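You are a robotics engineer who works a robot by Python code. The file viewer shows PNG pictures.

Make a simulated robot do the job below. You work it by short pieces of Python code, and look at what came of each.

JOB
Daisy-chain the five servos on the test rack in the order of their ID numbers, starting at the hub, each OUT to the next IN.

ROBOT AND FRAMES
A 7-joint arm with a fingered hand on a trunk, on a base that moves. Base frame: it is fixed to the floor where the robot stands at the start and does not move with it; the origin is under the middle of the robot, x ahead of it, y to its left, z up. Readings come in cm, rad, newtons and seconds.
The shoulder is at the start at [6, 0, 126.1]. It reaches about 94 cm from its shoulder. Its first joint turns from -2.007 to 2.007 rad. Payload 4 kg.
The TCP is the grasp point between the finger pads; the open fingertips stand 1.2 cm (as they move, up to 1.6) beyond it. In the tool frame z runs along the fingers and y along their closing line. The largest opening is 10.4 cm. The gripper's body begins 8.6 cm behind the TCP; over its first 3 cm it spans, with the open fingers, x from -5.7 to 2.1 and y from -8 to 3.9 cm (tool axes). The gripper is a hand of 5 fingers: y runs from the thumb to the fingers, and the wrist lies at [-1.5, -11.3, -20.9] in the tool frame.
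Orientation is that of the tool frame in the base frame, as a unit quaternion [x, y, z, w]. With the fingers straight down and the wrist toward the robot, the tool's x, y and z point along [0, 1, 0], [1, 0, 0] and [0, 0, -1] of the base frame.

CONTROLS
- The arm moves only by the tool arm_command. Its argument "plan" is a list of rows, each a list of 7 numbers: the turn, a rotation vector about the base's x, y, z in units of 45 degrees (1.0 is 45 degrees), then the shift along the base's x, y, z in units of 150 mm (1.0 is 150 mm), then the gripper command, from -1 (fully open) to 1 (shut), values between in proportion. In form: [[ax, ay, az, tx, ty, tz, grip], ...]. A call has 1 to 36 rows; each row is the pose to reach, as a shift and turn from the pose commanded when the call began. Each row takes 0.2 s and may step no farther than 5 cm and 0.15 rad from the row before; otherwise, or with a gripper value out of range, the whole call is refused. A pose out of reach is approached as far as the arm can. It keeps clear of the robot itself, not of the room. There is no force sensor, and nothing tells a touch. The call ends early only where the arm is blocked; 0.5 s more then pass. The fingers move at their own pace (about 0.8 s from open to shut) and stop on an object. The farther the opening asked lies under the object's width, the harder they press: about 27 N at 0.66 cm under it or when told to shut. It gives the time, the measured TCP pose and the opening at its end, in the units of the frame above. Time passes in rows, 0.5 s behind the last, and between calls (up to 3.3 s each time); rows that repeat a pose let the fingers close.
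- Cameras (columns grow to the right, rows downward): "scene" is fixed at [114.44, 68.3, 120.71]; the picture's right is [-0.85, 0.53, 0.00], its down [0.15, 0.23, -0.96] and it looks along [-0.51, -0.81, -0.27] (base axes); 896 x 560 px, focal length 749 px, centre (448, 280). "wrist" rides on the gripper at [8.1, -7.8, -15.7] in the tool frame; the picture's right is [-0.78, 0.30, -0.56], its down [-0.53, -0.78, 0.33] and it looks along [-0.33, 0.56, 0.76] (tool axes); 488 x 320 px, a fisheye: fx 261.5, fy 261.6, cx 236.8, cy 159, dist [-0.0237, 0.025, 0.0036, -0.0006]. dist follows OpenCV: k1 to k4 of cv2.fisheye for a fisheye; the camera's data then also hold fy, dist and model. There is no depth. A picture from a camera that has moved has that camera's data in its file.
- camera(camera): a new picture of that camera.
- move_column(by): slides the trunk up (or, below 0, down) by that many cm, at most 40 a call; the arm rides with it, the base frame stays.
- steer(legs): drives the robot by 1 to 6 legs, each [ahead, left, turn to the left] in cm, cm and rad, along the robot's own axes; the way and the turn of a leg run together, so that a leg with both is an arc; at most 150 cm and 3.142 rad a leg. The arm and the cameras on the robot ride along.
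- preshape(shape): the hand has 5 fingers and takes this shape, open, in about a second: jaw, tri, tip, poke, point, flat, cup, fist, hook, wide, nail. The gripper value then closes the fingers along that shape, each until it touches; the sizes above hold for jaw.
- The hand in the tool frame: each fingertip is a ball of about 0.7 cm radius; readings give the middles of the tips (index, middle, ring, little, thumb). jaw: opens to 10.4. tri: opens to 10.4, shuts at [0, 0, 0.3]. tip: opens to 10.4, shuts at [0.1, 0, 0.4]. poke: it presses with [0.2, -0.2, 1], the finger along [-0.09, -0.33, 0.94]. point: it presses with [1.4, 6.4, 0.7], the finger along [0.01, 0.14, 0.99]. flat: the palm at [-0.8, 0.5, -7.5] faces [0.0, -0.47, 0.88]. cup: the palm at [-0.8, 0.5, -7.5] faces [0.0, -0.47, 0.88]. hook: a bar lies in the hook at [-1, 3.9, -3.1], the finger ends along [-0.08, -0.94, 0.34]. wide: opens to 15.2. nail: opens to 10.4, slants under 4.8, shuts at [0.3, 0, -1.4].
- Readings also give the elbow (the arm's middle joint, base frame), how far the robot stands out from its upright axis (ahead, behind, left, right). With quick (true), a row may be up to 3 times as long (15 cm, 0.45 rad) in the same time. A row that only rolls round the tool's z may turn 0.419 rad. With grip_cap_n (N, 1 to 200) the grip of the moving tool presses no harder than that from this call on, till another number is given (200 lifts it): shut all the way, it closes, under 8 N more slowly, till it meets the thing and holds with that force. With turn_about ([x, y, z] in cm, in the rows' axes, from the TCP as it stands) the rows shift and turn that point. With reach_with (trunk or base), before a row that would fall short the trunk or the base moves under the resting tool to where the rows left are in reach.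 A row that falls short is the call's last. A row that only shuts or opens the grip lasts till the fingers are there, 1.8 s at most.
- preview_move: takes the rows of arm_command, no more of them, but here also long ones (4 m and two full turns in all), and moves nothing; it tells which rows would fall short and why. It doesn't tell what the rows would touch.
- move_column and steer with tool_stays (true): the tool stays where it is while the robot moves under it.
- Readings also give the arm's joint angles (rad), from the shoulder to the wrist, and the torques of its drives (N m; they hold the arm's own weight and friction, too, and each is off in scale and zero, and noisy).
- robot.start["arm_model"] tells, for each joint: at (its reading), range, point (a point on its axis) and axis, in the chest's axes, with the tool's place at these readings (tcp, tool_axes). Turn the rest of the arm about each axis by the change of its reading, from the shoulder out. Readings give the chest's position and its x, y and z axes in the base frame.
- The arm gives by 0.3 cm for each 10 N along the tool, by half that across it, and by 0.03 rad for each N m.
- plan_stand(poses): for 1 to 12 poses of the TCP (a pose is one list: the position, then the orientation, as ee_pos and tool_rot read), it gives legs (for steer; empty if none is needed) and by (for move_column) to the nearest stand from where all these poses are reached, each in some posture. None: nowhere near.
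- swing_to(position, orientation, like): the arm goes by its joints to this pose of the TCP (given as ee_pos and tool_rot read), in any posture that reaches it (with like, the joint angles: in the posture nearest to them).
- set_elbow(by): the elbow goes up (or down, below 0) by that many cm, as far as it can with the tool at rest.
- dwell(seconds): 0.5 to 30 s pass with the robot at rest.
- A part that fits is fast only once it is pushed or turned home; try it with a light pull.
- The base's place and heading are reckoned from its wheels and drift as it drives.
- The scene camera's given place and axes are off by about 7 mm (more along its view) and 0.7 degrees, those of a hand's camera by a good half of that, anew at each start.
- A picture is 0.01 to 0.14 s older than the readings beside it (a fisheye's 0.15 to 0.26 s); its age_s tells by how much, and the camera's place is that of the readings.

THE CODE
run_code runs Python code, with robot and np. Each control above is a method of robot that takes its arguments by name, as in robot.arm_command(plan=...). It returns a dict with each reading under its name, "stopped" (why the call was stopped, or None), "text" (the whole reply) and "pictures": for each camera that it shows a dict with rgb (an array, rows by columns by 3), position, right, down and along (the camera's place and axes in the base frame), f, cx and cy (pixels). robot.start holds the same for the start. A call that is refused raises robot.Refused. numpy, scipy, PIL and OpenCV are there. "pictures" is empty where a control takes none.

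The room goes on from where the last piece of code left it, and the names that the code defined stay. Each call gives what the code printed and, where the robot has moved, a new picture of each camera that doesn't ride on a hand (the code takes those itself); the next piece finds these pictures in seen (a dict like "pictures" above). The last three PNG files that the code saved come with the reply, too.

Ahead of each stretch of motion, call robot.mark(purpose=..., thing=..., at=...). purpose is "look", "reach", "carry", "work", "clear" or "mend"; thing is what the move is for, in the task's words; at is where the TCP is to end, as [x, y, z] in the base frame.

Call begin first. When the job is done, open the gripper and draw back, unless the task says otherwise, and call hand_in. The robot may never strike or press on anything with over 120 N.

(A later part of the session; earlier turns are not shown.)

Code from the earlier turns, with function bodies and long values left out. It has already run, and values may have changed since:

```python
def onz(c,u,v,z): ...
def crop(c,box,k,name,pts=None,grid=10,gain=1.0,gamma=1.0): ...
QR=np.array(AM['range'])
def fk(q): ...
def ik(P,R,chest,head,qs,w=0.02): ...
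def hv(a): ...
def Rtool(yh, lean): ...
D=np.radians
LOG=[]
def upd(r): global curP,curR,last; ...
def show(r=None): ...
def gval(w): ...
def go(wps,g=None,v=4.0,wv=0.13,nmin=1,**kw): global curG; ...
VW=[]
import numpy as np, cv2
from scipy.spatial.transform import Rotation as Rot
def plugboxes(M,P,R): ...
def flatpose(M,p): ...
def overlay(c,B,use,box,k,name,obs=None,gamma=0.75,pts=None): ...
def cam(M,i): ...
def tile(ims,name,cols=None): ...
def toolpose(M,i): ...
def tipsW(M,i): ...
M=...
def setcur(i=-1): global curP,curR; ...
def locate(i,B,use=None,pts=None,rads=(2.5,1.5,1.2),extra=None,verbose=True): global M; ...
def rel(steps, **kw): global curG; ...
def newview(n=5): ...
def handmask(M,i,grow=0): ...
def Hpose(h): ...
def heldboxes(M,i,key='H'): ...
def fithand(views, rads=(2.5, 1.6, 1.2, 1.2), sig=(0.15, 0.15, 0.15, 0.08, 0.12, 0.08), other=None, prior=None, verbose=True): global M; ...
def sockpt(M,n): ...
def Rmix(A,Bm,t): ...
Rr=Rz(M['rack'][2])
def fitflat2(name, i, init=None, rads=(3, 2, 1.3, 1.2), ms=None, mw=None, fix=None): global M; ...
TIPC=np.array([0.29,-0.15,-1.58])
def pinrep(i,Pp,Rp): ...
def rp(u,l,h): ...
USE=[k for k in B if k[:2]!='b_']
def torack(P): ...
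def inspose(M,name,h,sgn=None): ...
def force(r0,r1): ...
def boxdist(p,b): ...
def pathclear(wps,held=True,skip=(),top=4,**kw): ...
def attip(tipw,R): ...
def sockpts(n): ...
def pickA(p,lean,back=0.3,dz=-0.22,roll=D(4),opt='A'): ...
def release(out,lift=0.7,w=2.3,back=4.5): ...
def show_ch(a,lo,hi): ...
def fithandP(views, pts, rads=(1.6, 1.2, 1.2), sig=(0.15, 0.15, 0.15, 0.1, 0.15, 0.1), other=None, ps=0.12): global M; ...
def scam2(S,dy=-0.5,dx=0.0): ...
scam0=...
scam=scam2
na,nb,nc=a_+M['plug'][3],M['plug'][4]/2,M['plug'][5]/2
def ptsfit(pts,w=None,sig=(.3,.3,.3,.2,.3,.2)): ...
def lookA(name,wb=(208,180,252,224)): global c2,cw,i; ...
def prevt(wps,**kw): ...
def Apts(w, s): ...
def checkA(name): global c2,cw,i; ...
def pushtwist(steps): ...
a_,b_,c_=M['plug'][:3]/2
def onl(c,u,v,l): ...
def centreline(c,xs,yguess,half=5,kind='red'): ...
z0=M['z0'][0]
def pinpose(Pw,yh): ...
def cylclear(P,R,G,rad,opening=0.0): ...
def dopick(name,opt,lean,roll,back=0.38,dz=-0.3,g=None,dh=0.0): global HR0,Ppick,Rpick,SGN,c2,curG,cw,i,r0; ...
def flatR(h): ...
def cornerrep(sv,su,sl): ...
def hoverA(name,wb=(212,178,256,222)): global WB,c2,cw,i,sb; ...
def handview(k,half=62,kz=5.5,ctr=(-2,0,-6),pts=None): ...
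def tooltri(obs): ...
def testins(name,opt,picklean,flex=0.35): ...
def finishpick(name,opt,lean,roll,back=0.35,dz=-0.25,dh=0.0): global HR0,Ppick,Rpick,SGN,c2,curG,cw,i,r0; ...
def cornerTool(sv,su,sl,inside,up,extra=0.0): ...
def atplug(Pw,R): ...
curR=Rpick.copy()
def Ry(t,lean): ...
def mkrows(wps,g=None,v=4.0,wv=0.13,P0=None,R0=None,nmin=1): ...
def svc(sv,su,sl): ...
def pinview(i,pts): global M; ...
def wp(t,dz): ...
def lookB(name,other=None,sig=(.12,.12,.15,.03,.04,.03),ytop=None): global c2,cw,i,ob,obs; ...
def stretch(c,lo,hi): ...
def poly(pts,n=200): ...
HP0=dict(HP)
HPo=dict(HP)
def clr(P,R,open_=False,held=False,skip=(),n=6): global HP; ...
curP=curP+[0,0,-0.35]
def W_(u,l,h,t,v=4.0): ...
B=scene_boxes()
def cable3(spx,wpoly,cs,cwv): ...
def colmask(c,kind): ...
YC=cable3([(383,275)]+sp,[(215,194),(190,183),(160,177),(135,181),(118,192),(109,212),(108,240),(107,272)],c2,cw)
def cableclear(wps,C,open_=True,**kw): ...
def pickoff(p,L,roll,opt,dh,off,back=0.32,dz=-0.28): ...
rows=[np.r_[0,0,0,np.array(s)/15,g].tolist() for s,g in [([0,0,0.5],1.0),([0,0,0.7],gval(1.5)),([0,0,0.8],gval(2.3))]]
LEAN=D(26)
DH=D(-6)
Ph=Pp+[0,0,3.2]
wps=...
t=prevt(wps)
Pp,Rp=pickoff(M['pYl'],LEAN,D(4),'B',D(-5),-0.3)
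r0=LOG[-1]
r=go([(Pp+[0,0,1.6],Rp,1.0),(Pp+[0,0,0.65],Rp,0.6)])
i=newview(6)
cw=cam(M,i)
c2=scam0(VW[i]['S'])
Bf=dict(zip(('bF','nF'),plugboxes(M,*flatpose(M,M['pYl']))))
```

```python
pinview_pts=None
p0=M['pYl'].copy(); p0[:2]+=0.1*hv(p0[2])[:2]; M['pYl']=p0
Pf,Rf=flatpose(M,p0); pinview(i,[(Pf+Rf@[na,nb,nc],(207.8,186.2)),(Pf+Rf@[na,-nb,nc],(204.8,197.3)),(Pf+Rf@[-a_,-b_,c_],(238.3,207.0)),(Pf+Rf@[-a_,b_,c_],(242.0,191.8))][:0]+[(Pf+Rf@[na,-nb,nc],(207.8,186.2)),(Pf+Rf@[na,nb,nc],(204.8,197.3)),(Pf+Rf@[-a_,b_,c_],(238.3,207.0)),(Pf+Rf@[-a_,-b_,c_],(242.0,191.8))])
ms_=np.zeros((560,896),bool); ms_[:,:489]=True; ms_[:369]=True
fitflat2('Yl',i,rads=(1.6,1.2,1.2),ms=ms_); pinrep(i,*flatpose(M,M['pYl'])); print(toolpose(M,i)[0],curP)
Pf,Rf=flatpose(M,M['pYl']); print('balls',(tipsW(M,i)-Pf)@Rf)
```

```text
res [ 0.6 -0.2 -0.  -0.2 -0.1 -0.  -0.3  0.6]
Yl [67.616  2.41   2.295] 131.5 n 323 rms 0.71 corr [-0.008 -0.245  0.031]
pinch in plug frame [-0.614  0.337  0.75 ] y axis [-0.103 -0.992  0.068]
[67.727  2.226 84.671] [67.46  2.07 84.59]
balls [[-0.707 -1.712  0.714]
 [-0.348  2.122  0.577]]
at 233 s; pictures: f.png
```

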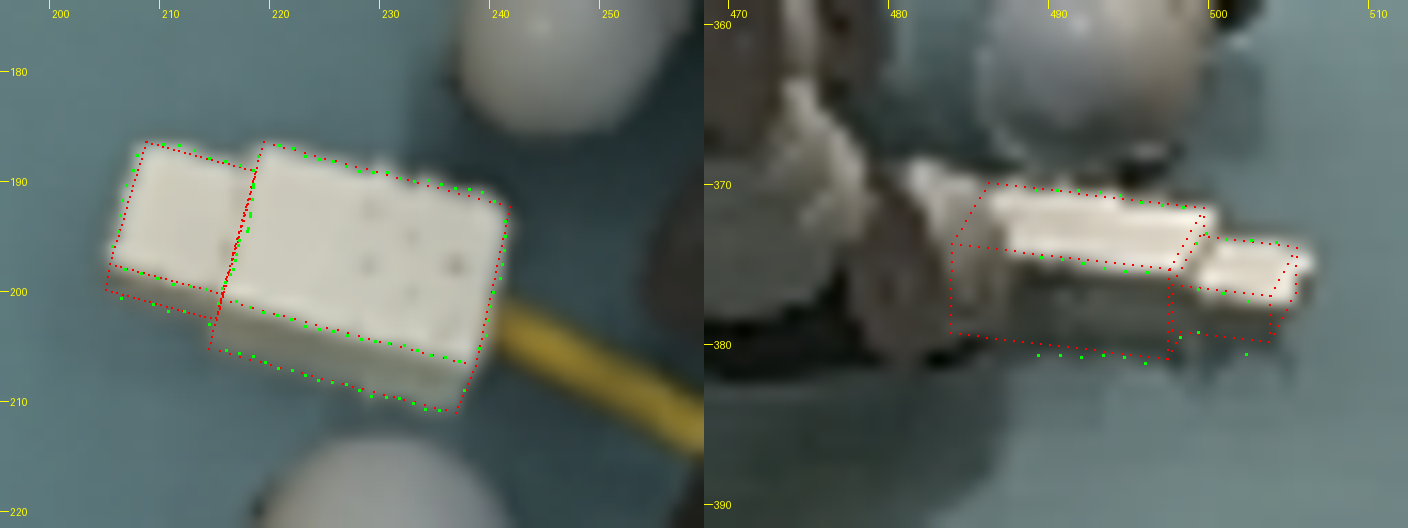

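```python
d=Rf@[0.3,-0.1,0]
r=rel([(d*0.7+[0,0,-0.1],None,None),(d+[0,0,-0.4],None,None),(d+[0,0,-0.68],None,None),(d+[0,0,-0.68],None,1.0)],grip_cap_n=24); print(force(r0,LOG[-1]))
r=rel([([0,0,0],None,1.0)]*2,grip_cap_n=26); print(force(r0,LOG[-1]))
Pt,Rt=toolpose(M,i); Rpick=Rt.copy(); Ppick=Pt+d+[0,0,-0.68]; HR0=Rt.T@Rf; M['H']=np.r_[TIPC+[0,-0.12,0]+HR0@[0.35,0,-0.4],0,0,0]; SGN=np.sign(HR0[1,1]); sy=SGN
i=newview(2); i=newview(6); cw=cam(M,i); c2=scam0(VW[i]['S']); Bh=heldboxes(M,i)
tile([overlay(cw,Bh,list(Bh),(192,170,264,226),12,None,gamma=0.9),crop(c2,(440,335,520,395),12,None,gamma=0.6)],'h.png')
```

```text
t 234.6 stopped None pos [67.45, 2.25, 84.35] rot [0.437, 0.87, 0.131, -0.186] w 0.81 tips [0.39, 1.01, -1.27] [0.37, -1.26, -1.52]
  q [-0.188, 1.494, -0.681, 1.426, -1.197, -1.339, 1.216] tau [-0.89, -17.77, -3.12, -1.79, 0.57, 0.0, -0.18] elbow [52.39, 6.81, 128.14] chest [12.25, 0.07, 125.53]
(array([-2.019, -1.393,  7.503]), np.float64(5.471090395760499))
t 235.4 stopped None pos [67.41, 2.32, 84.35] rot [0.437, 0.87, 0.131, -0.186] w 0.59 tips [0.36, 0.91, -1.32] [0.37, -1.26, -1.52]
  q [-0.188, 1.494, -0.682, 1.426, -1.197, -1.339, 1.218] tau [-0.85, -17.04, -3.27, -2.07, 0.48, 0.17, -0.25] elbow [52.39, 6.81, 128.14] chest [12.25, 0.07, 125.54]
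(array([-2.902, -1.258,  9.487]), np.float64(6.699918500268452))
at 235 s; pictures: scene, h.png
```

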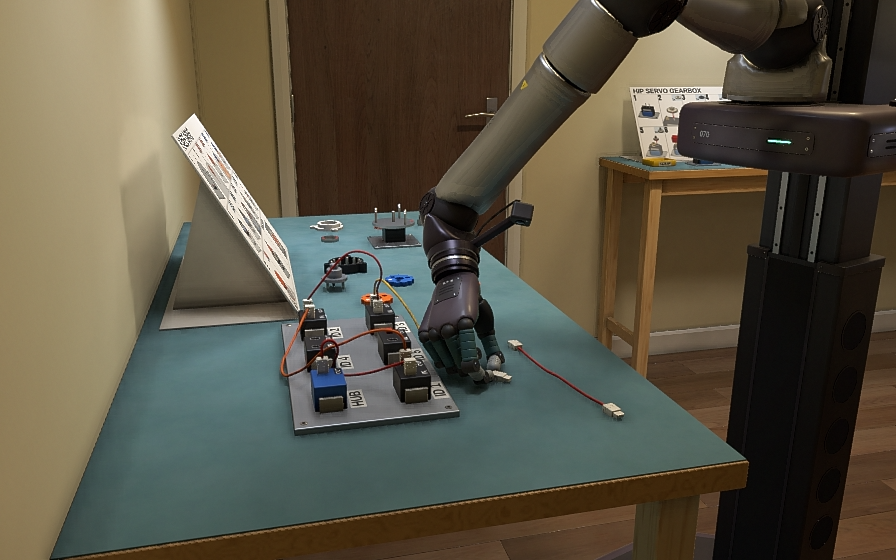

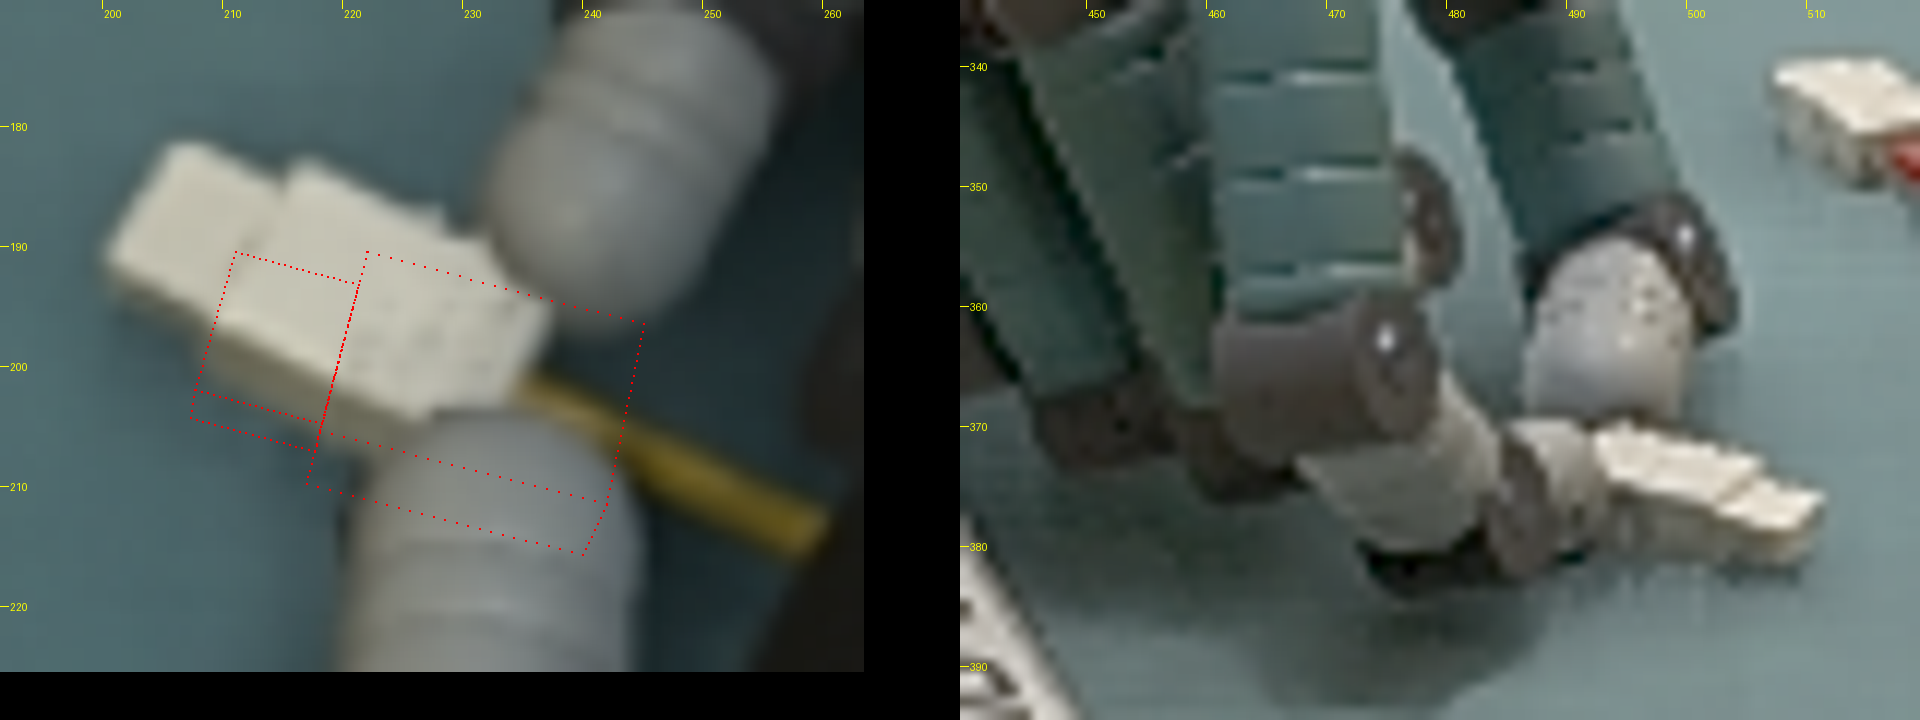

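```python
M['v%d'%i]=M['v%d'%(i-2)].copy(); cw=cam(M,i)
q4=np.array([onz(cw,*px,z0+0.7) for px in [(217,182.5),(209.7,196),(237.7,194)]]); dv=q4[0]-q4[2]; ce=(q4[1]+q4[2])/2
ms_=np.zeros((560,896),bool); ms_[:,:495]=True; ms_[:370]=True
fitflat2('Yl',i,init=[ce[0],ce[1],np.arctan2(dv[1],dv[0])],rads=(2.2,1.6,1.2,1.2),ms=ms_); pinrep(i,*flatpose(M,M['pYl'])); print(toolpose(M,i)[0],curP)
Pf,Rf=flatpose(M,M['pYl']); print('balls',(tipsW(M,i)-Pf)@Rf)
```

```text
Yl [67.115  2.841  2.07 ] 118.6 n 304 rms 0.66 corr [ 0.059 -0.206  0.081]
pinch in plug frame [-1.025 -0.022  0.461] y axis [ 0.122 -0.991  0.063]
[67.575  2.446 84.38 ] [67.41  2.32 84.35]
balls [[-0.718 -1.063  0.325]
 [-1.063  1.088  0.372]]
at 235 s; pictures: f.png
```

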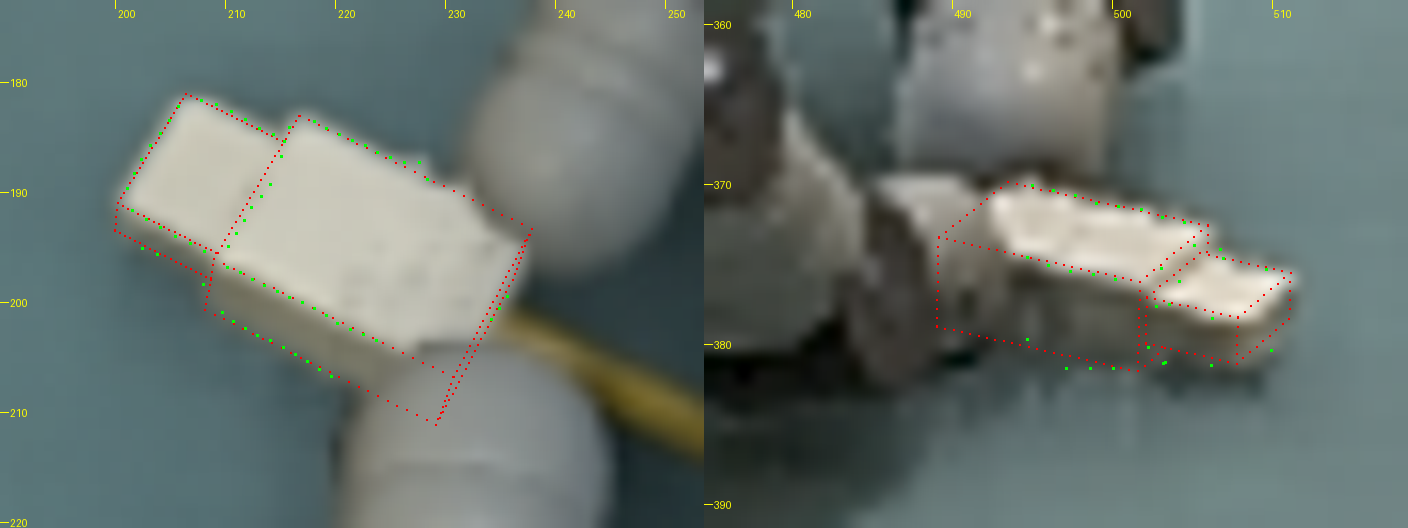

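```python
robot.mark(purpose='mend',thing='left plug of the yellow cable (regrip at its middle)',at=[float(x) for x in curP+Rf@[0.8,0,0]])
Pt,Rt=toolpose(M,i); pn=Rt@TIPC; rv=np.array([0,0,D(-6)]); Rk=Rot.from_rotvec(rv).as_matrix(); d=Rf@[0.82,0,0]+pn-Rk@pn
r=rel([([0,0,0.25],None,gval(2.1)),([0,0,0.35],None,None),(d*0.5+[0,0,0.38],rv*0.5,None),(d+[0,0,0.3],rv,None),(d+[0,0,-0.1],rv,None)]); print(force(r0,LOG[-1]))
i=newview(2); i=newview(6); M['v%d'%i]=M['v%d'%(i-2)].copy(); cw=cam(M,i); c2=scam0(VW[i]['S'])
Bf=dict(zip(('bF','nF'),plugboxes(M,*flatpose(M,M['pYl']))))
tile([overlay(cw,Bf,list(Bf),(192,165,267,230),11,None,gamma=0.8),overlay(c2,Bf,list(Bf),(450,340,525,395),12,None,gamma=0.6)],'h.png')
```

```text
t 236.9 stopped None pos [67.1, 2.84, 84.36] rot [0.481, 0.847, 0.138, -0.181] w 2.59 tips [0.31, 1.84, -1.4] [0.28, -2.15, -1.66]
  q [-0.211, 1.464, -0.653, 1.506, -1.127, -1.286, 1.216] tau [-1.29, -15.07, -2.68, -0.89, -0.27, 0.36, -0.25] elbow [52.18, 6.91, 129.41] chest [12.25, 0.06, 125.55]
(array([-0.439, -1.827, 11.771]), np.float64(11.039307165464649))
at 237 s; pictures: scene, h.png
```

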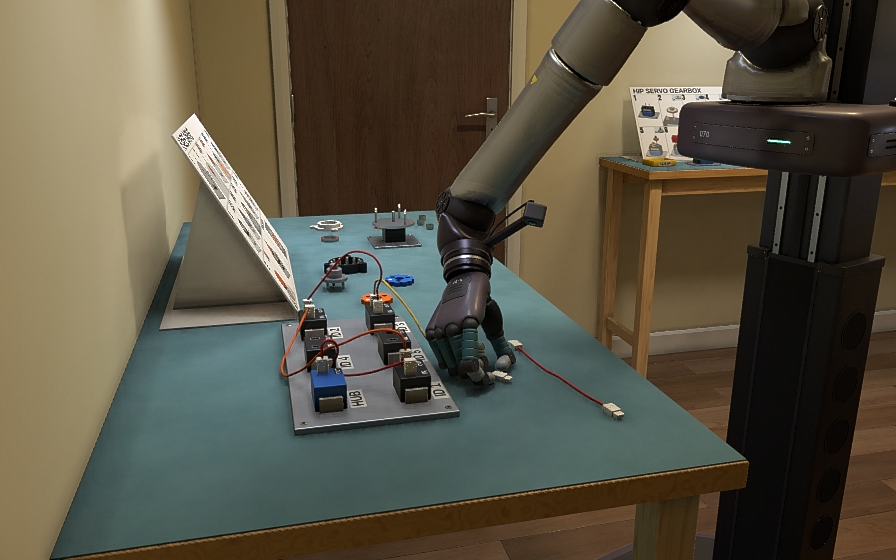

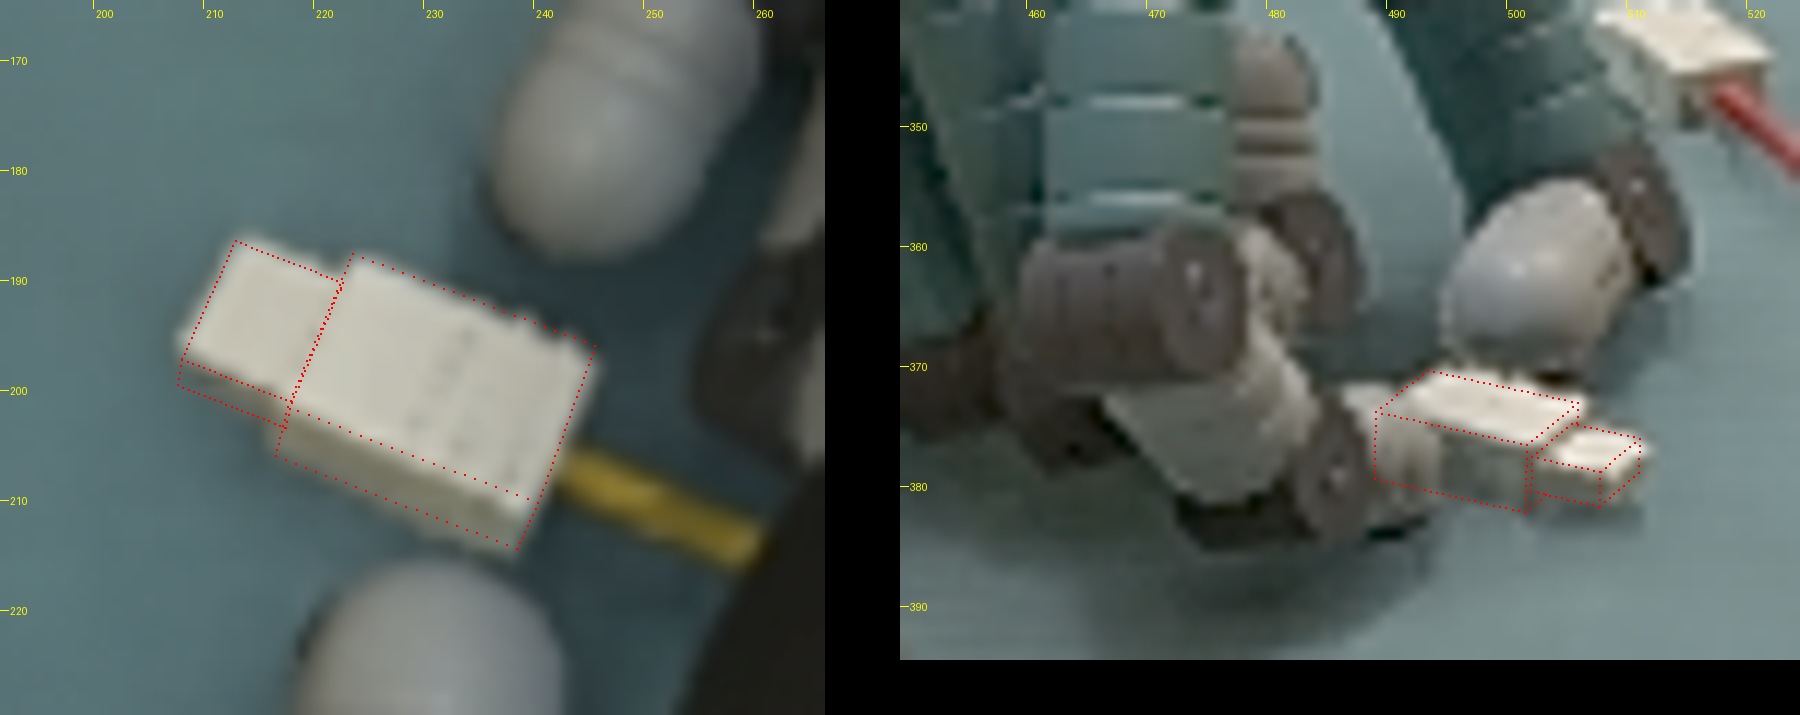

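```python
Pt,Rt=toolpose(M,i); Pf,Rf=flatpose(M,M['pYl']); pinrep(i,Pf,Rf)
r=rel([([0,0,0],None,1.0)],grip_cap_n=24)
r=rel([([0,0,0],None,1.0)]*2,grip_cap_n=26); print(force(r0,LOG[-1]))
HR0=Rt.T@Rf; M['H']=np.r_[TIPC+[0,-0.12,0]+HR0@[0.4,0,-0.4],0,0,0]; SGN=np.sign(HR0[1,1]); sy=SGN
i=newview(2); i=newview(6); M['v%d'%i]=M['v%d'%(i-2)].copy(); cw=cam(M,i); c2=scam0(VW[i]['S']); Bh=heldboxes(M,i)
tile([overlay(cw,Bh,list(Bh),(192,170,264,226),12,None,gamma=0.9),crop(c2,(450,340,525,395),12,None,gamma=0.6)],'h.png')
```

```text
pinch in plug frame [-0.405  0.046  0.519] y axis [ 0.022 -0.998  0.059]
t 238.5 stopped None pos [67.01, 2.91, 84.35] rot [0.482, 0.846, 0.14, -0.18] w 0.55 tips [0.47, 0.82, -1.35] [0.35, -1.26, -1.57]
  q [-0.209, 1.466, -0.653, 1.508, -1.124, -1.286, 1.213] tau [-1.91, -15.58, -1.41, -2.02, 0.49, 0.33, -0.27] elbow [52.18, 6.91, 129.41] chest [12.2, 0.14, 125.59]
t 239.3 stopped None pos [67.06, 2.93, 84.49] rot [0.481, 0.847, 0.14, -0.179] w 0.53 tips [0.35, 0.9, -1.38] [0.35, -1.26, -1.57]
  q [-0.209, 1.466, -0.651, 1.508, -1.124, -1.288, 1.211] tau [-1.66, -15.14, -2.19, -1.99, 0.37, 0.57, -0.31] elbow [52.18, 6.91, 129.41] chest [12.2, 0.16, 125.59]
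(array([-3.713, -2.989, 14.479]), np.float64(10.56917419563906))
at 239 s; pictures: scene, h.png
```

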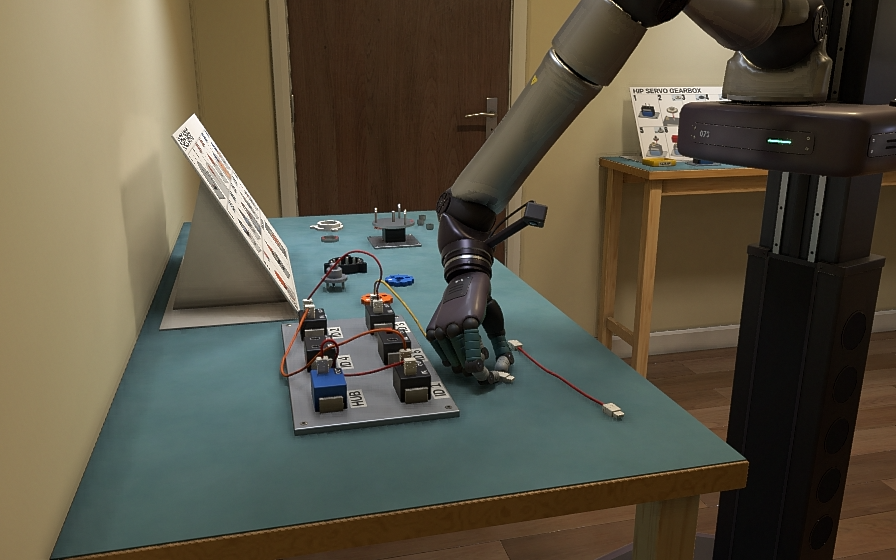

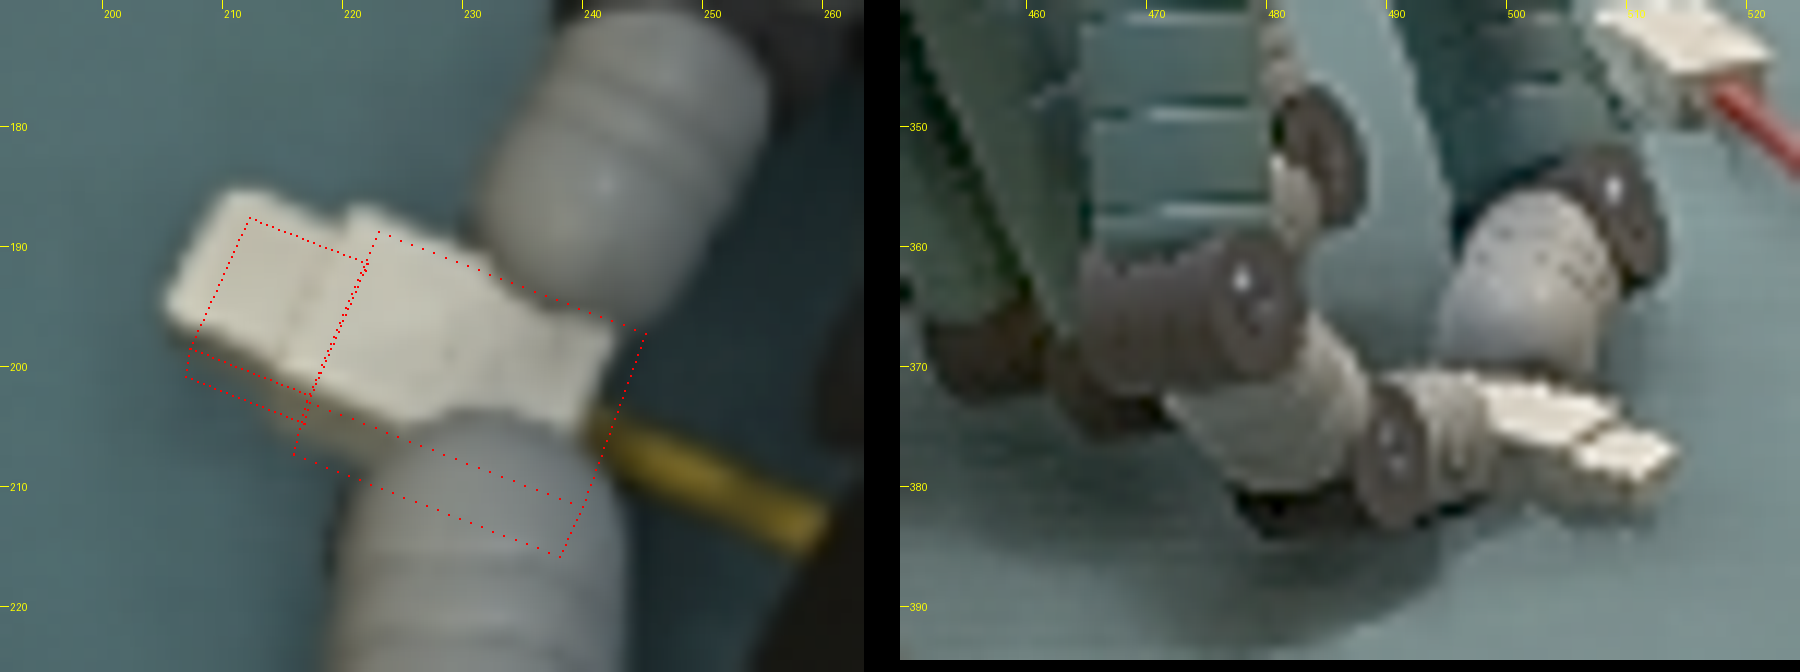

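```python
M['H'][:3]+=HR0@[0.18,-0.1,0]
obs=fithand([(i,'w',handmask(M,i,0))],rads=(2.2,1.6,1.2,1.2),sig=(.15,.15,.05,.04,.04,.08)); p_,r_=Hpose(M['H']); print('pinch',r_.T@(TIPC-p_))
setcur(i); curP=curP+[0,0,-0.33]
Hc=M['H'].copy(); M['H'][:3]+=r_@[0,0,-0.3]   # it settles about 3 mm toward the nails on the way
Pi,Ri=inspose(M,'4in',1.3); print(torack(Pi)); print(Rr.T@Ri)
wps=[(curP+Rr@[0,0,1.6],curR,1.0),W_(-14.3,7.3,5.5,0.1,3.0),W_(-9.5,6.5,10.5,0.38),W_(-1.5,5.2,11,0.68),W_(4.0,2.4,8.8,0.93),(Pi+[0,0,0.9],Ri,2.5),(Pi,Ri,1.2)]
pathclear(wps,skip=('idx','thumb','nose','plug','dip','tip'),wv=0.14); t=prevt(wps,wv=0.14); print(t)
print(clr(*inspose(M,'4in',-1.05),skip=('idx','thumb')))
```

```text
H [ 0.672 -0.228 -0.992] [-1.2  3.6  1.5] sd [0.023 0.028 0.052] [1. 2. 1.] n 73 rms 0.53 tip [ 2.08  -0.144 -0.413]
pinch [-0.571 -0.089  0.403]
[5.2   0.431 6.595]
[[-0.07   0.997  0.026]
 [ 0.377  0.051 -0.925]
 [-0.924 -0.055 -0.38 ]]
rows 16 [('rpip', (1.1, 'table', 1)), ('lpip', (1.2, 'plate', 1)), ('rdip', (1.4, 'table', 1)), ('mdip', (1.5, 'table', 1)), ('mpip', (1.6, 'table', 1)), ('ldip', (1.7, 'table', 1))]
(16, "would fall short: row 14, 15, 16 (row 14: the arm would meet the robot's body; short by 1.1 cm and 0.07 rad; another posture of the arm reaches the last pose; with reach_with the robot looks for a place from which the rows are in reach)")
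[('dip', 1.0, 's4'), ('cam', 1.0, 'plate'), ('tip', 1.6, 's4'), ('imcp', 1.6, 'b_hub'), ('palm', 1.9, 'b_hub'), ('thenar', 2.1, 'shub')]
at 239 s; pictures: scene
```

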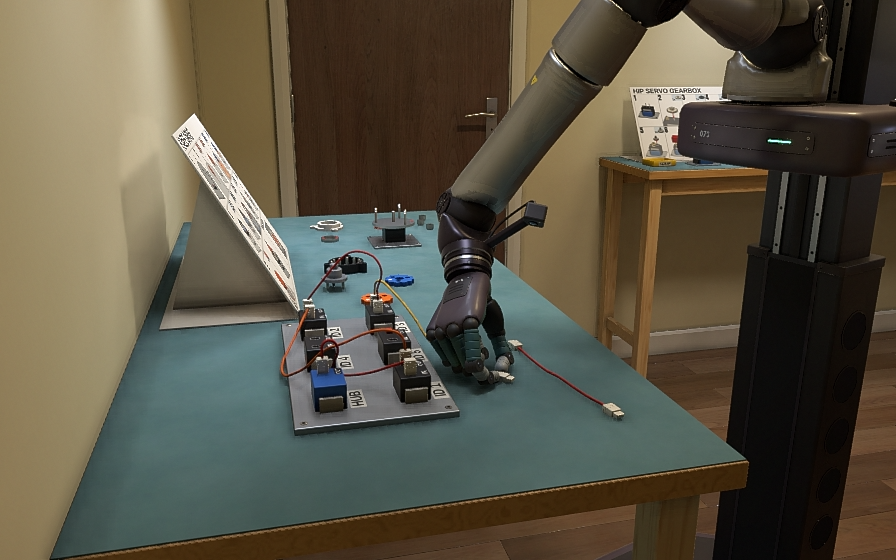

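```python
def pose(P,R): return [*map(float,P),*map(float,Rot.from_matrix(R).as_quat())]
pl=[pose(*inspose(M,'4in',1.3)),pose(*inspose(M,'4in',-1.3))]
print(robot.plan_stand(poses=pl)['text'][:300])
print(robot.preview_move(plan=mkrows(wps,wv=0.14))['text'][:900])
for L in (64,60,56):
    R=Rtool(M['rack'][2],-D(L)); P=attip(sockpt(M,'4in')+[0,0,-1.2],R); w2=wps[:-2]+[(P+[0,0,3.4],R,2.5),(P,R,1.2)]
    print(L,prevt(w2,wv=0.14))
print(last['joint angles'],last['chest position'],QR)
for r in LOG:
    if r['joint angles'][1]>1.7: print(r['clock'],r['joint angles'],r['chest position'],r['elbow'])
```

```text
legs: [[15.0, 0.0, 0.0]]
by: 0.0
would fall short: row 14, 15, 16 (row 14: the arm would meet the robot's body; short by 1.1 cm and 0.07 rad; another posture of the arm reaches the last pose; with reach_with the robot looks for a place from which the rows are in reach)
fingertips at the last pose, as now bent (base frame): [[85.3, -9.4, 91.6], [85.4, -5.5, 94.4], [85.1, -5.4, 96.2], [85.2, -5.4, 97.5], [83.3, -8.5, 91.7]]
64 (18, "would fall short: row 14, 15, 16, 17, 18 (row 14: the arm would meet the robot's body; short by 1.5 cm and 0.105 rad; another posture of the arm reaches the last pose; with reach_with the robot looks for a place from which the rows are in reach)")
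60 (18, "would fall short: row 14, 15, 16, 17, 18 (row 14: the arm would meet the robot's body; short by 1.6 cm and 0.105 rad; another posture of the arm reaches the last pose; with reach_with the robot looks for a place from which the rows are in reach)")
56 (18, "would fall short: row 14, 15, 16, 17, 18 (row 14: the arm would meet the robot's body; short by 1.7 cm and 0.105 rad; another posture of the arm reaches the last pose; with reach_with the robot looks for a place from which the rows are in reach)")
[-0.209, 1.466, -0.651, 1.508, -1.124, -1.288, 1.211] [12.2, 0.16, 125.59] [[-1.955  1.955]
 [-0.314  2.705]
 [-2.566  2.566]
 [ 0.035  2.653]
 [-2.862  2.862]
 [-2.007  2.007]
 [-3.002  3.002]]
25.5 [-0.923, 1.841, -1.183, 1.169, 0.148, 0.75, 0.695] [24.09, 0.33, 126.59] [50.29, 26.79, 117.18]
26.9 [-0.927, 1.834, -1.169, 1.175, 0.148, 0.73, 0.679] [24.09, 0.33, 126.59] [50.43, 26.97, 117.12]
28.3 [-0.915, 1.766, -1.115, 1.244, 0.176, 0.611, 0.634] [24.07, 0.33, 126.59] [50.88, 27.31, 119.29]
29.5 [-0.902, 1.845, -1.159, 1.121, 0.136, 0.777, 0.668] [24.08, 0.33, 126.59] [50.76, 26.48, 116.82]
30.2 [-0.904, 1.841, -1.159, 1.126, 0.136, 0.777, 0.668] [24.1, 0.33, 126.58] [50.99, 26.65, 117.26]
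30.8 [-0.902, 1.841, -1.159, 1.119, 0.134, 0.78, 0.668] [24.09, 0.33, 126.59] [50.99, 26.57, 117.14]
31.8 [-0.902, 1.845, -1.159, 1.115, 0.136, 0.784, 0.672] [24.09, 0.33, 126.59] [50.94, 26.55, 117.36]
39.9 [0.759, 1.73, 0.955, 0.88, -0.098, 0.93, -0.857] [24.18, 0.04, 126.46] [55.14, -23.7, 121.07]
41.2 [0.763, 1.73, 0.955, 0.876, -0.098, 0.934, -0.859] [24.17, 0.04, 126.46] [55.07, -23.79, 120.98]
47.1 [-0.948, 1.829, -1.117, 1.248, -0.024, 0.613, 0.74] [24.2, 0.28, 126.57] [49.51, 27.33, 117.74]
48.1 [-0.958, 1.834, -1.114, 1.257, -0.017, 0.593, 0.756] [24.2, 0.28, 126.57] [49.32, 27.4, 117.38]
49.4 [-0.946, 1.841, -1.1, 1.236, -0.047, 0.604, 0.785] [24.26, 0.29, 126.83] [49.6, 27.14, 117.37]
50.7 [-0.944, 1.843, -1.1, 1.234, -0.047, 0.602, 0.784] [24.21, 0.29, 126.83] [49.84, 27.24, 117.4]
52.1 [-0.935, 1.836, -1.079, 1.225, -0.091, 0.609, 0.817] [24.08, 0.29, 126.55] [50.12, 27.2, 117.38]
53.0 [-0.93, 1.827, -1.061, 1.227, -0.131, 0.609, 0.846] [24.05, 0.29, 126.52] [50.11, 27.39, 117.83]
54.2 [-0.935, 1.819, -1.059, 1.241, -0.133, 0.602, 0.841] [24.2, 0.32, 126.6] [50.16, 27.33, 118.1]
55.8 [-0.937, 1.812, -1.059, 1.248, -0.133, 0.6, 0.838] [24.18, 0.32, 126.6] [50.0, 27.29, 118.24]
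71.7 [0.595, 1.758, 1.016, 0.752, -0.339, 1.504, -1.52] [24.19, 0.08, 126.02] [58.55, -19.54, 119.48]
98.3 [-1.215, 1.841, -1.154, 1.511, 0.389, 0.621, 0.59] [24.14, 0.32, 126.45] [42.17, 31.58, 117.37]
99.6 [-1.203, 1.824, -1.096, 1.485, 0.209, 0.639, 0.689] [24.22, 0.33, 126.49] [42.19, 31.66, 117.65]
101.0 [-1.19, 1.822, -1.08, 1.471, 0.176, 0.641, 0.723] [24.03, 0.32, 126.27] [42.61, 31.58, 117.69]
102.0 [-1.182, 1.815, -1.061, 1.463, 0.138, 0.644, 0.756] [24.1, 0.32, 126.3] [42.97, 31.53, 117.79]
103.1 [-1.171, 1.82, -1.047, 1.442, 0.108, 0.649, 0.791] [24.01, 0.4, 126.39] [42.98, 31.25, 117.73]
104.8 [-1.194, 1.733, -1.068, 1.44, 0.084, 0.717, 0.742] [24.16, 0.28, 126.39] [42.66, 32.19, 120.52]
203.8 [-0.476, 1.808, -1.124, 1.058, -0.318, 0.49, 0.881] [12.33, 0.23, 125.51] [48.05, 15.59, 117.29]
204.5 [-0.457, 1.765, -1.091, 1.063, -0.283, 0.475, 0.895] [12.33, 0.22, 125.51] [49.17, 15.19, 118.9]
205.8 [-0.45, 1.78, -1.091, 1.04, -0.281, 0.487, 0.902] [12.24, 0.17, 125.46] [48.89, 15.08, 118.08]
206.7 [-0.447, 1.791, -1.093, 1.028, -0.279, 0.492, 0.909] [12.19, 0.17, 125.46] [48.87, 14.84, 117.62]
207.4 [-0.442, 1.798, -1.093, 1.018, -0.279, 0.496, 0.913] [12.15, 0.16, 125.39] [48.94, 14.48, 117.42]
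208.6 [-0.449, 1.784, -1.087, 1.035, -0.279, 0.489, 0.901] [12.39, 0.21, 125.31] [48.96, 14.77, 117.94]
213.9 [-0.707, 1.723, -0.946, 1.766, -0.093, -0.169, 1.019] [12.09, 0.29, 125.52] [44.65, 22.52, 120.22]
214.7 [-0.705, 1.723, -0.948, 1.766, -0.091, -0.169, 1.021] [12.11, 0.27, 125.5] [44.5, 22.3, 120.28]
215.7 [-0.707, 1.726, -0.948, 1.766, -0.087, -0.169, 1.021] [12.09, 0.25, 125.5] [44.43, 22.41, 120.18]
at 239 s; pictures: scene
```

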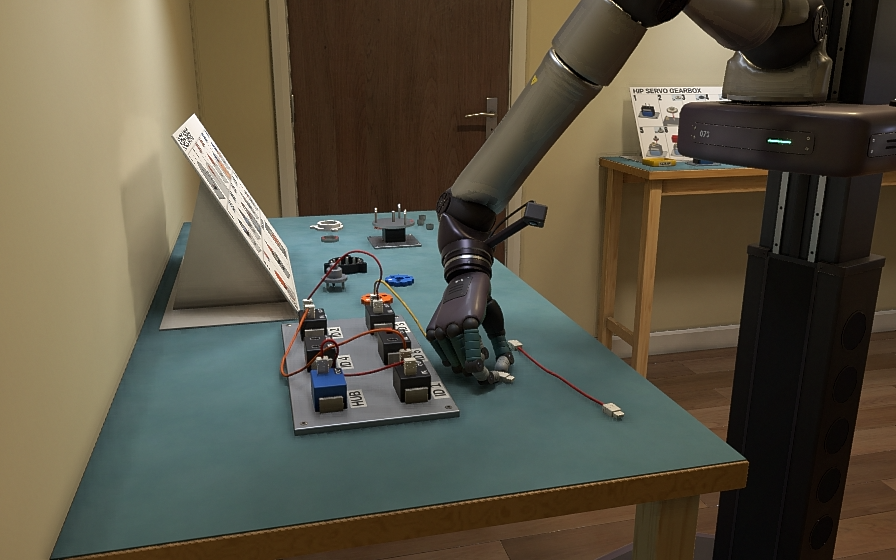

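```python
ch=np.array(last['chest position']); q0=np.array(last['joint angles'])
def follow(q,P0,R0,wps,ch,**kw):
    rows=mkrows(wps,P0=P0,R0=R0,**kw); mx=0; qs=[]
    for r_ in rows:
        P=P0+15*np.array(r_[3:6]); R=Rot.from_rotvec(np.array(r_[:3])*np.pi/4).as_matrix()@R0
        q,e=ik(P,R,ch,0.0,q); mx=max(mx,e); qs.append(q)
    qs=np.array(qs); return q,'q %s max q2 %.2f max|q6| %.2f max|q5| %.2f err %.2f'%(q.round(2),qs[:,1].max(),np.abs(qs[:,5]).max(),np.abs(qs[:,4]).max(),mx)
Pd,Rd=inspose(M,'4in',-1.2)
PBr,RBr=pickA(M['pBr'],D(45),roll=D(4),opt='A'); R5=Rtool(M['rack'][2],D(52)); P5=sockpt(M,'5in')+[0,0,0.3]
PBl,RBl=pickA(np.r_[rp(-17,7,0)[:2],D(135)],D(28),roll=D(4),opt='B'); P4o=Pd+Rr@[0,-2.58,0]
for dz in (0,-6,-10,-14):
    c_h=ch+[0,0,dz]; q=q0.copy()
    for k in range(1,6): q,e=ik(curP,curR,ch+[0,0,dz*k/5],0.0,q)
    print(dz,'start',q.round(2)); q,t=follow(q,curP,curR,wps+[(Pd,Rd)],c_h); print('   4in',t)
    q,t=follow(q,Pd,Rd,[(Pd+[0,0,8],Rd),(PBr+[0,0,8],RBr),(PBr,RBr)],c_h); print('   Br ',t)
    q,t=follow(q,PBr,RBr,[(PBr+[0,0,8],RBr),(P5+[0,0,5],R5),(P5,R5)],c_h); print('   5in',t)
    q,t=follow(q,P5,R5,[(P5+[0,0,5],R5),(PBl+[0,0,8],RBl),(PBl,RBl)],c_h); print('   Bl ',t)
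    q,t=follow(q,PBl,RBl,[(PBl+[0,0,8],RBl),(P4o+[0,0,5],Rd),(P4o,Rd)],c_h); print('   4out',t)
```

```text
0 start [-0.94  2.63 -0.48  1.02 -1.07 -1.62  1.06]
   4in q [-1.95  2.71 -1.7   0.31 -2.22 -1.24  3.  ] max q2 2.71 max|q6| 1.97 max|q5| 2.23 err 11.77
   Br  q [-1.95  2.4  -1.52  1.23 -2.01 -2.01  3.  ] max q2 2.71 max|q6| 2.01 max|q5| 2.25 err 17.12
   5in q [-1.17  2.55 -1.02  0.97  0.11 -1.14  1.15] max q2 2.55 max|q6| 2.01 max|q5| 2.14 err 16.66
   Bl  q [-1.42  2.57 -1.14  0.9  -0.55 -1.01  0.83] max q2 2.57 max|q6| 1.16 max|q5| 0.59 err 0.00
   4out q [-1.95  2.71 -1.75  0.37 -2.18 -1.3   3.  ] max q2 2.71 max|q6| 1.87 max|q5| 2.24 err 11.30
-6 start [-0.94  2.47 -0.48  1.13 -1.05 -1.6   1.14]
   4in q [-1.95  2.71 -1.73  0.21 -2.24 -1.1   3.  ] max q2 2.71 max|q6| 1.83 max|q5| 2.29 err 9.20
   Br  q [-1.95  2.21 -1.52  1.36 -2.11 -2.01  3.  ] max q2 2.71 max|q6| 2.01 max|q5| 2.35 err 16.53
   5in q [-1.11  2.39 -0.93  1.08  0.03 -1.22  1.19] max q2 2.39 max|q6| 2.01 max|q5| 2.25 err 15.95
   Bl  q [-1.33  2.41 -1.02  1.   -0.7  -1.07  0.92] max q2 2.41 max|q6| 1.24 max|q5| 0.74 err 0.00
   4out q [-1.95  2.71 -1.79  0.27 -2.19 -1.17  3.  ] max q2 2.71 max|q6| 1.78 max|q5| 2.32 err 8.80
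-10 start [-0.94  2.36 -0.48  1.18 -1.05 -1.56  1.2 ]
   4in q [-1.95  2.71 -1.76  0.14 -2.25 -1.01  3.  ] max q2 2.71 max|q6| 1.74 max|q5| 2.35 err 7.73
   Br  q [-1.95  2.08 -1.53  1.44 -2.18 -2.01  3.  ] max q2 2.71 max|q6| 2.01 max|q5| 2.42 err 16.06
   5in q [-1.05  2.3  -0.85  1.14 -0.04 -1.29  1.23] max q2 2.30 max|q6| 2.01 max|q5| 2.32 err 15.45
   Bl  q [-1.27  2.31 -0.93  1.06 -0.81 -1.1   1.  ] max q2 2.31 max|q6| 1.30 max|q5| 0.85 err 0.00
   4out q [-1.95  2.71 -1.82  0.2  -2.2  -1.08  3.  ] max q2 2.71 max|q6| 1.71 max|q5| 2.36 err 7.45
-14 start [-0.95  2.25 -0.49  1.22 -1.05 -1.52  1.27]
   4in q [-1.95  2.71 -1.8   0.07 -2.25 -0.93  3.  ] max q2 2.71 max|q6| 1.66 max|q5| 2.41 err 6.55
   Br  q [-1.95  1.95 -1.54  1.51 -2.25 -2.01  3.  ] max q2 2.69 max|q6| 2.01 max|q5| 2.48 err 15.56
   5in q [-0.45  2.64  0.07  1.18 -2.25 -1.91  2.82] max q2 2.64 max|q6| 2.01 max|q5| 2.40 err 14.99
   Bl  q [-0.61  2.71  0.15  1.1  -2.45 -1.26  2.12] max q2 2.71 max|q6| 1.89 max|q5| 2.48 err 0.00
   4out q [-1.95  2.71 -1.87  0.14 -2.19 -1.    3.  ] max q2 2.71 max|q6| 1.55 max|q5| 2.80 err 6.46
at 239 s; pictures: none, as the robot has not moved
```

```python
print(fk(q0)[0],curP-ch,fk(q0)[2])
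ch=curP-fk(q0)[0]; print(ch)
for dz in (0,-6,-10,-14):
    c_h=ch+[0,0,dz]; q=q0.copy()
    for k in range(1,6): q,e=ik(curP,curR,ch+[0,0,dz*k/5],0.0,q)
    print(dz,'start',q.round(2)); q,t=follow(q,curP,curR,wps+[(Pd,Rd)],c_h); print('   4in',t)
    q,t=follow(q,Pd,Rd,[(Pd+[0,0,8],Rd),(PBr+[0,0,8],RBr),(PBr,RBr)],c_h); print('   Br ',t)
    q,t=follow(q,PBr,RBr,[(PBr+[0,0,8],RBr),(P5+[0,0,5],R5),(P5,R5)],c_h); print('   5in',t)
    q,t=follow(q,P5,R5,[(P5+[0,0,5],R5),(PBl+[0,0,8],RBl),(PBl,RBl)],c_h); print('   Bl ',t)
    q,t=follow(q,PBl,RBl,[(PBl+[0,0,8],RBl),(P4o+[0,0,5],Rd),(P4o,Rd)],c_h); print('   4out',t)
```

```text
[ 34.02 -30.51  -8.29] [ 54.993   2.854 -41.392] [[  5.94   0.04  -9.99]
 [  5.94   0.04   0.01]
 [  6.31  -2.63  10.16]
 [  7.17  -8.87  33.84]
 [ 12.13 -16.27  27.05]
 [ 22.66 -32.01  12.63]
 [ 26.87 -32.01   7.04]]
[33.173 33.524 92.488]
0 start [-0.27  1.89 -0.67  1.   -1.37 -0.56  1.23]
   4in q [-1.9   2.19 -2.24  1.19 -2.47 -2.01  3.  ] max q2 2.19 max|q6| 2.01 max|q5| 2.86 err 0.93
   Br  q [-1.95  0.81 -2.44  1.85 -2.86 -2.01  2.37] max q2 2.07 max|q6| 2.01 max|q5| 2.86 err 4.72
   5in q [-0.82  2.15 -1.75  0.72 -0.34 -0.25  1.81] max q2 2.15 max|q6| 2.01 max|q5| 2.86 err 1.47
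   Bl  q [-0.99  2.05 -1.75  0.89 -0.97 -0.08  0.72] max q2 2.12 max|q6| 0.22 max|q5| 0.99 err 0.00
   4out q [-1.89  2.41 -2.47  1.2   0.17 -1.75  0.56] max q2 2.41 max|q6| 1.93 max|q5| 1.00 err 0.00
-6 start [-0.27  1.81 -0.65  0.94 -1.35 -0.44  1.31]
   4in q [-1.89  2.01 -2.2   1.17 -2.64 -1.94  3.  ] max q2 2.01 max|q6| 1.94 max|q5| 2.86 err 0.00
   Br  q [-1.92  0.85 -2.35  1.79 -2.86 -2.01  2.43] max q2 1.86 max|q6| 2.01 max|q5| 2.86 err 0.86
   5in q [-0.82  2.07 -1.77  0.66 -0.35 -0.21  1.93] max q2 2.07 max|q6| 1.81 max|q5| 2.85 err 0.00
   Bl  q [-0.99  1.97 -1.76  0.83 -0.99  0.02  0.8 ] max q2 2.06 max|q6| 0.17 max|q5| 0.99 err 0.00
   4out q [-1.83  2.04 -2.23  1.15 -1.09 -1.98  1.47] max q2 2.04 max|q6| 1.98 max|q5| 1.14 err 0.00
-10 start [-0.26  1.77 -0.64  0.88 -1.34 -0.36  1.36]
   4in q [-1.82  1.84 -2.06  1.12 -2.8  -1.81  3.  ] max q2 1.84 max|q6| 1.81 max|q5| 2.86 err 0.00
   Br  q [-1.79  0.8  -2.17  1.75 -2.61 -1.9   2.19] max q2 1.72 max|q6| 1.90 max|q5| 2.75 err 0.00
   5in q [-0.82  2.04 -1.8   0.6  -0.34 -0.17  2.01] max q2 2.04 max|q6| 1.70 max|q5| 2.59 err 0.00
   Bl  q [-1.    1.93 -1.8   0.77 -0.98  0.1   0.86] max q2 2.04 max|q6| 0.25 max|q5| 0.98 err 0.00
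   4out q [-1.87  2.02 -2.32  1.1  -1.15 -1.88  1.51] max q2 2.02 max|q6| 1.88 max|q5| 1.19 err 0.00
-14 start [-0.26  1.74 -0.63  0.81 -1.32 -0.28  1.42]
   4in q [-1.71  1.7  -1.87  1.06 -2.86 -1.67  2.91] max q2 1.73 max|q6| 1.67 max|q5| 2.86 err 0.00
   Br  q [-1.69  0.77 -2.02  1.68 -2.37 -1.77  1.97] max q2 1.63 max|q6| 1.77 max|q5| 2.76 err 0.00
   5in q [-0.8   2.01 -1.8   0.53 -0.34 -0.14  2.11] max q2 2.01 max|q6| 1.60 max|q5| 2.36 err 0.00
   Bl  q [-0.99  1.9  -1.8   0.7  -0.96  0.17  0.92] max q2 2.03 max|q6| 0.33 max|q5| 0.96 err 0.00
   4out q [-1.88  1.99 -2.38  1.04 -1.23 -1.78  1.57] max q2 1.99 max|q6| 1.78 max|q5| 1.26 err 0.00
at 239 s; pictures: none, as the robot has not moved
```

```python
am=robot.start['arm_model']; print(type(am), am.keys() if isinstance(am,dict) else len(am))
js=am['joints'] if isinstance(am,dict) and 'joints' in am else None
q0=np.array([j['at'] for j in js]) if js is not None else np.array(am['at']); print(q0)
qn=np.array(last['joint angles']); ch=np.array(last['chest position']); print(fk(qn)[0],curP-ch)
for dz in (0,-6,-10,-14):
    c_h=ch+[0,0,dz]; q=qn.copy()
    for k in range(1,6): q,e=ik(curP,curR,ch+[0,0,dz*k/5],0.0,q)
    print(dz,'start',q.round(2)); q,t=follow(q,curP,curR,wps+[(Pd,Rd)],c_h); print('   4in',t)
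    q,t=follow(q,Pd,Rd,[(Pd+[0,0,8],Rd),(PBr+[0,0,8],RBr),(PBr,RBr)],c_h); print('   Br ',t)
    q,t=follow(q,PBr,RBr,[(PBr+[0,0,8],RBr),(P5+[0,0,5],R5),(P5,R5)],c_h); print('   5in',t)
    q,t=follow(q,P5,R5,[(P5+[0,0,5],R5),(PBl+[0,0,8],RBl),(PBl,RBl)],c_h); print('   Bl ',t)
    q,t=follow(q,PBl,RBl,[(PBl+[0,0,8],RBl),(P4o+[0,0,5],Rd),(P4o,Rd)],c_h); print('   4out',t)
```

```text
<class 'dict'> dict_keys(['at', 'range', 'point', 'axis', 'slides', 'tcp', 'tool_axes'])
[ 1.432  0.26   0.387  1.984  0.736  0.722 -1.589]
[ 54.893   3.022 -41.064] [ 54.993   2.854 -41.392]
0 start [-0.21  1.47 -0.65  1.5  -1.12 -1.28  1.21]
   4in q [-0.47  2.32 -2.4   0.94 -1.57 -1.06  3.  ] max q2 2.32 max|q6| 1.29 max|q5| 2.05 err 4.81
   Br  q [-1.83  2.69 -1.26  1.9  -1.13 -0.94  3.  ] max q2 2.71 max|q6| 1.24 max|q5| 1.57 err 3.09
   5in q [-0.39  2.13 -1.43  1.45  0.03 -1.55  2.51] max q2 2.67 max|q6| 1.61 max|q5| 1.10 err 0.00
   Bl  q [-0.47  2.   -1.34  1.37 -0.56 -1.88  1.5 ] max q2 2.20 max|q6| 2.01 max|q5| 0.63 err 0.00
   4out q [-0.45  2.34 -2.39  0.95 -1.57 -1.03  3.  ] max q2 2.34 max|q6| 2.01 max|q5| 1.60 err 4.04
-6 start [-0.24  1.34 -0.71  1.6  -1.19 -1.32  1.26]
   4in q [-0.44  2.27 -2.5   0.93 -1.57 -1.15  3.  ] max q2 2.27 max|q6| 1.32 max|q5| 2.14 err 2.43
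   Br  q [-1.73  2.71 -1.43  2.02 -1.08 -1.09  2.87] max q2 2.71 max|q6| 1.41 max|q5| 1.59 err 0.80
   5in q [-0.39  1.95 -1.39  1.56 -0.15 -1.62  2.47] max q2 2.63 max|q6| 1.68 max|q5| 1.12 err 0.00
   Bl  q [-0.47  1.81 -1.28  1.48 -0.78 -1.9   1.44] max q2 1.98 max|q6| 2.01 max|q5| 0.86 err 0.00
   4out q [-0.42  2.29 -2.49  0.95 -1.57 -1.12  3.  ] max q2 2.29 max|q6| 2.01 max|q5| 1.75 err 1.64
-10 start [-0.27  1.25 -0.75  1.66 -1.24 -1.34  1.3 ]
   4in q [-0.42  2.23 -2.56  0.92 -1.57 -1.2   3.  ] max q2 2.23 max|q6| 1.34 max|q5| 2.20 err 0.91
   Br  q [-1.61  2.71 -1.59  2.08 -1.07 -1.19  2.78] max q2 2.71 max|q6| 1.50 max|q5| 1.59 err 0.00
   5in q [-0.39  1.84 -1.39  1.61 -0.26 -1.66  2.46] max q2 2.59 max|q6| 1.70 max|q5| 1.15 err 0.00
   Bl  q [-0.47  1.69 -1.27  1.53 -0.9  -1.91  1.42] max q2 1.84 max|q6| 2.01 max|q5| 0.98 err 0.00
   4out q [-0.39  2.25 -2.56  0.94 -1.57 -1.18  3.  ] max q2 2.25 max|q6| 2.01 max|q5| 1.83 err 0.11
-14 start [-0.3   1.16 -0.8   1.7  -1.3  -1.36  1.35]
   4in q [-0.55  2.06 -2.17  0.92 -1.93 -1.08  3.  ] max q2 2.06 max|q6| 1.36 max|q5| 2.23 err 0.00
   Br  q [-1.51  2.33 -1.54  2.14 -1.2  -0.95  2.52] max q2 2.33 max|q6| 1.10 max|q5| 1.93 err 0.00
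   5in q [-0.35  1.58 -1.26  1.65 -0.52 -1.61  2.32] max q2 2.24 max|q6| 1.64 max|q5| 1.30 err 0.00
   Bl  q [-0.47  1.58 -1.27  1.58 -1.   -1.92  1.42] max q2 1.58 max|q6| 2.01 max|q5| 1.09 err 0.00
   4out q [-0.53  2.11 -2.22  0.99 -1.84 -1.06  2.94] max q2 2.11 max|q6| 2.01 max|q5| 1.84 err 0.00
at 239 s; pictures: none, as the robot has not moved
```

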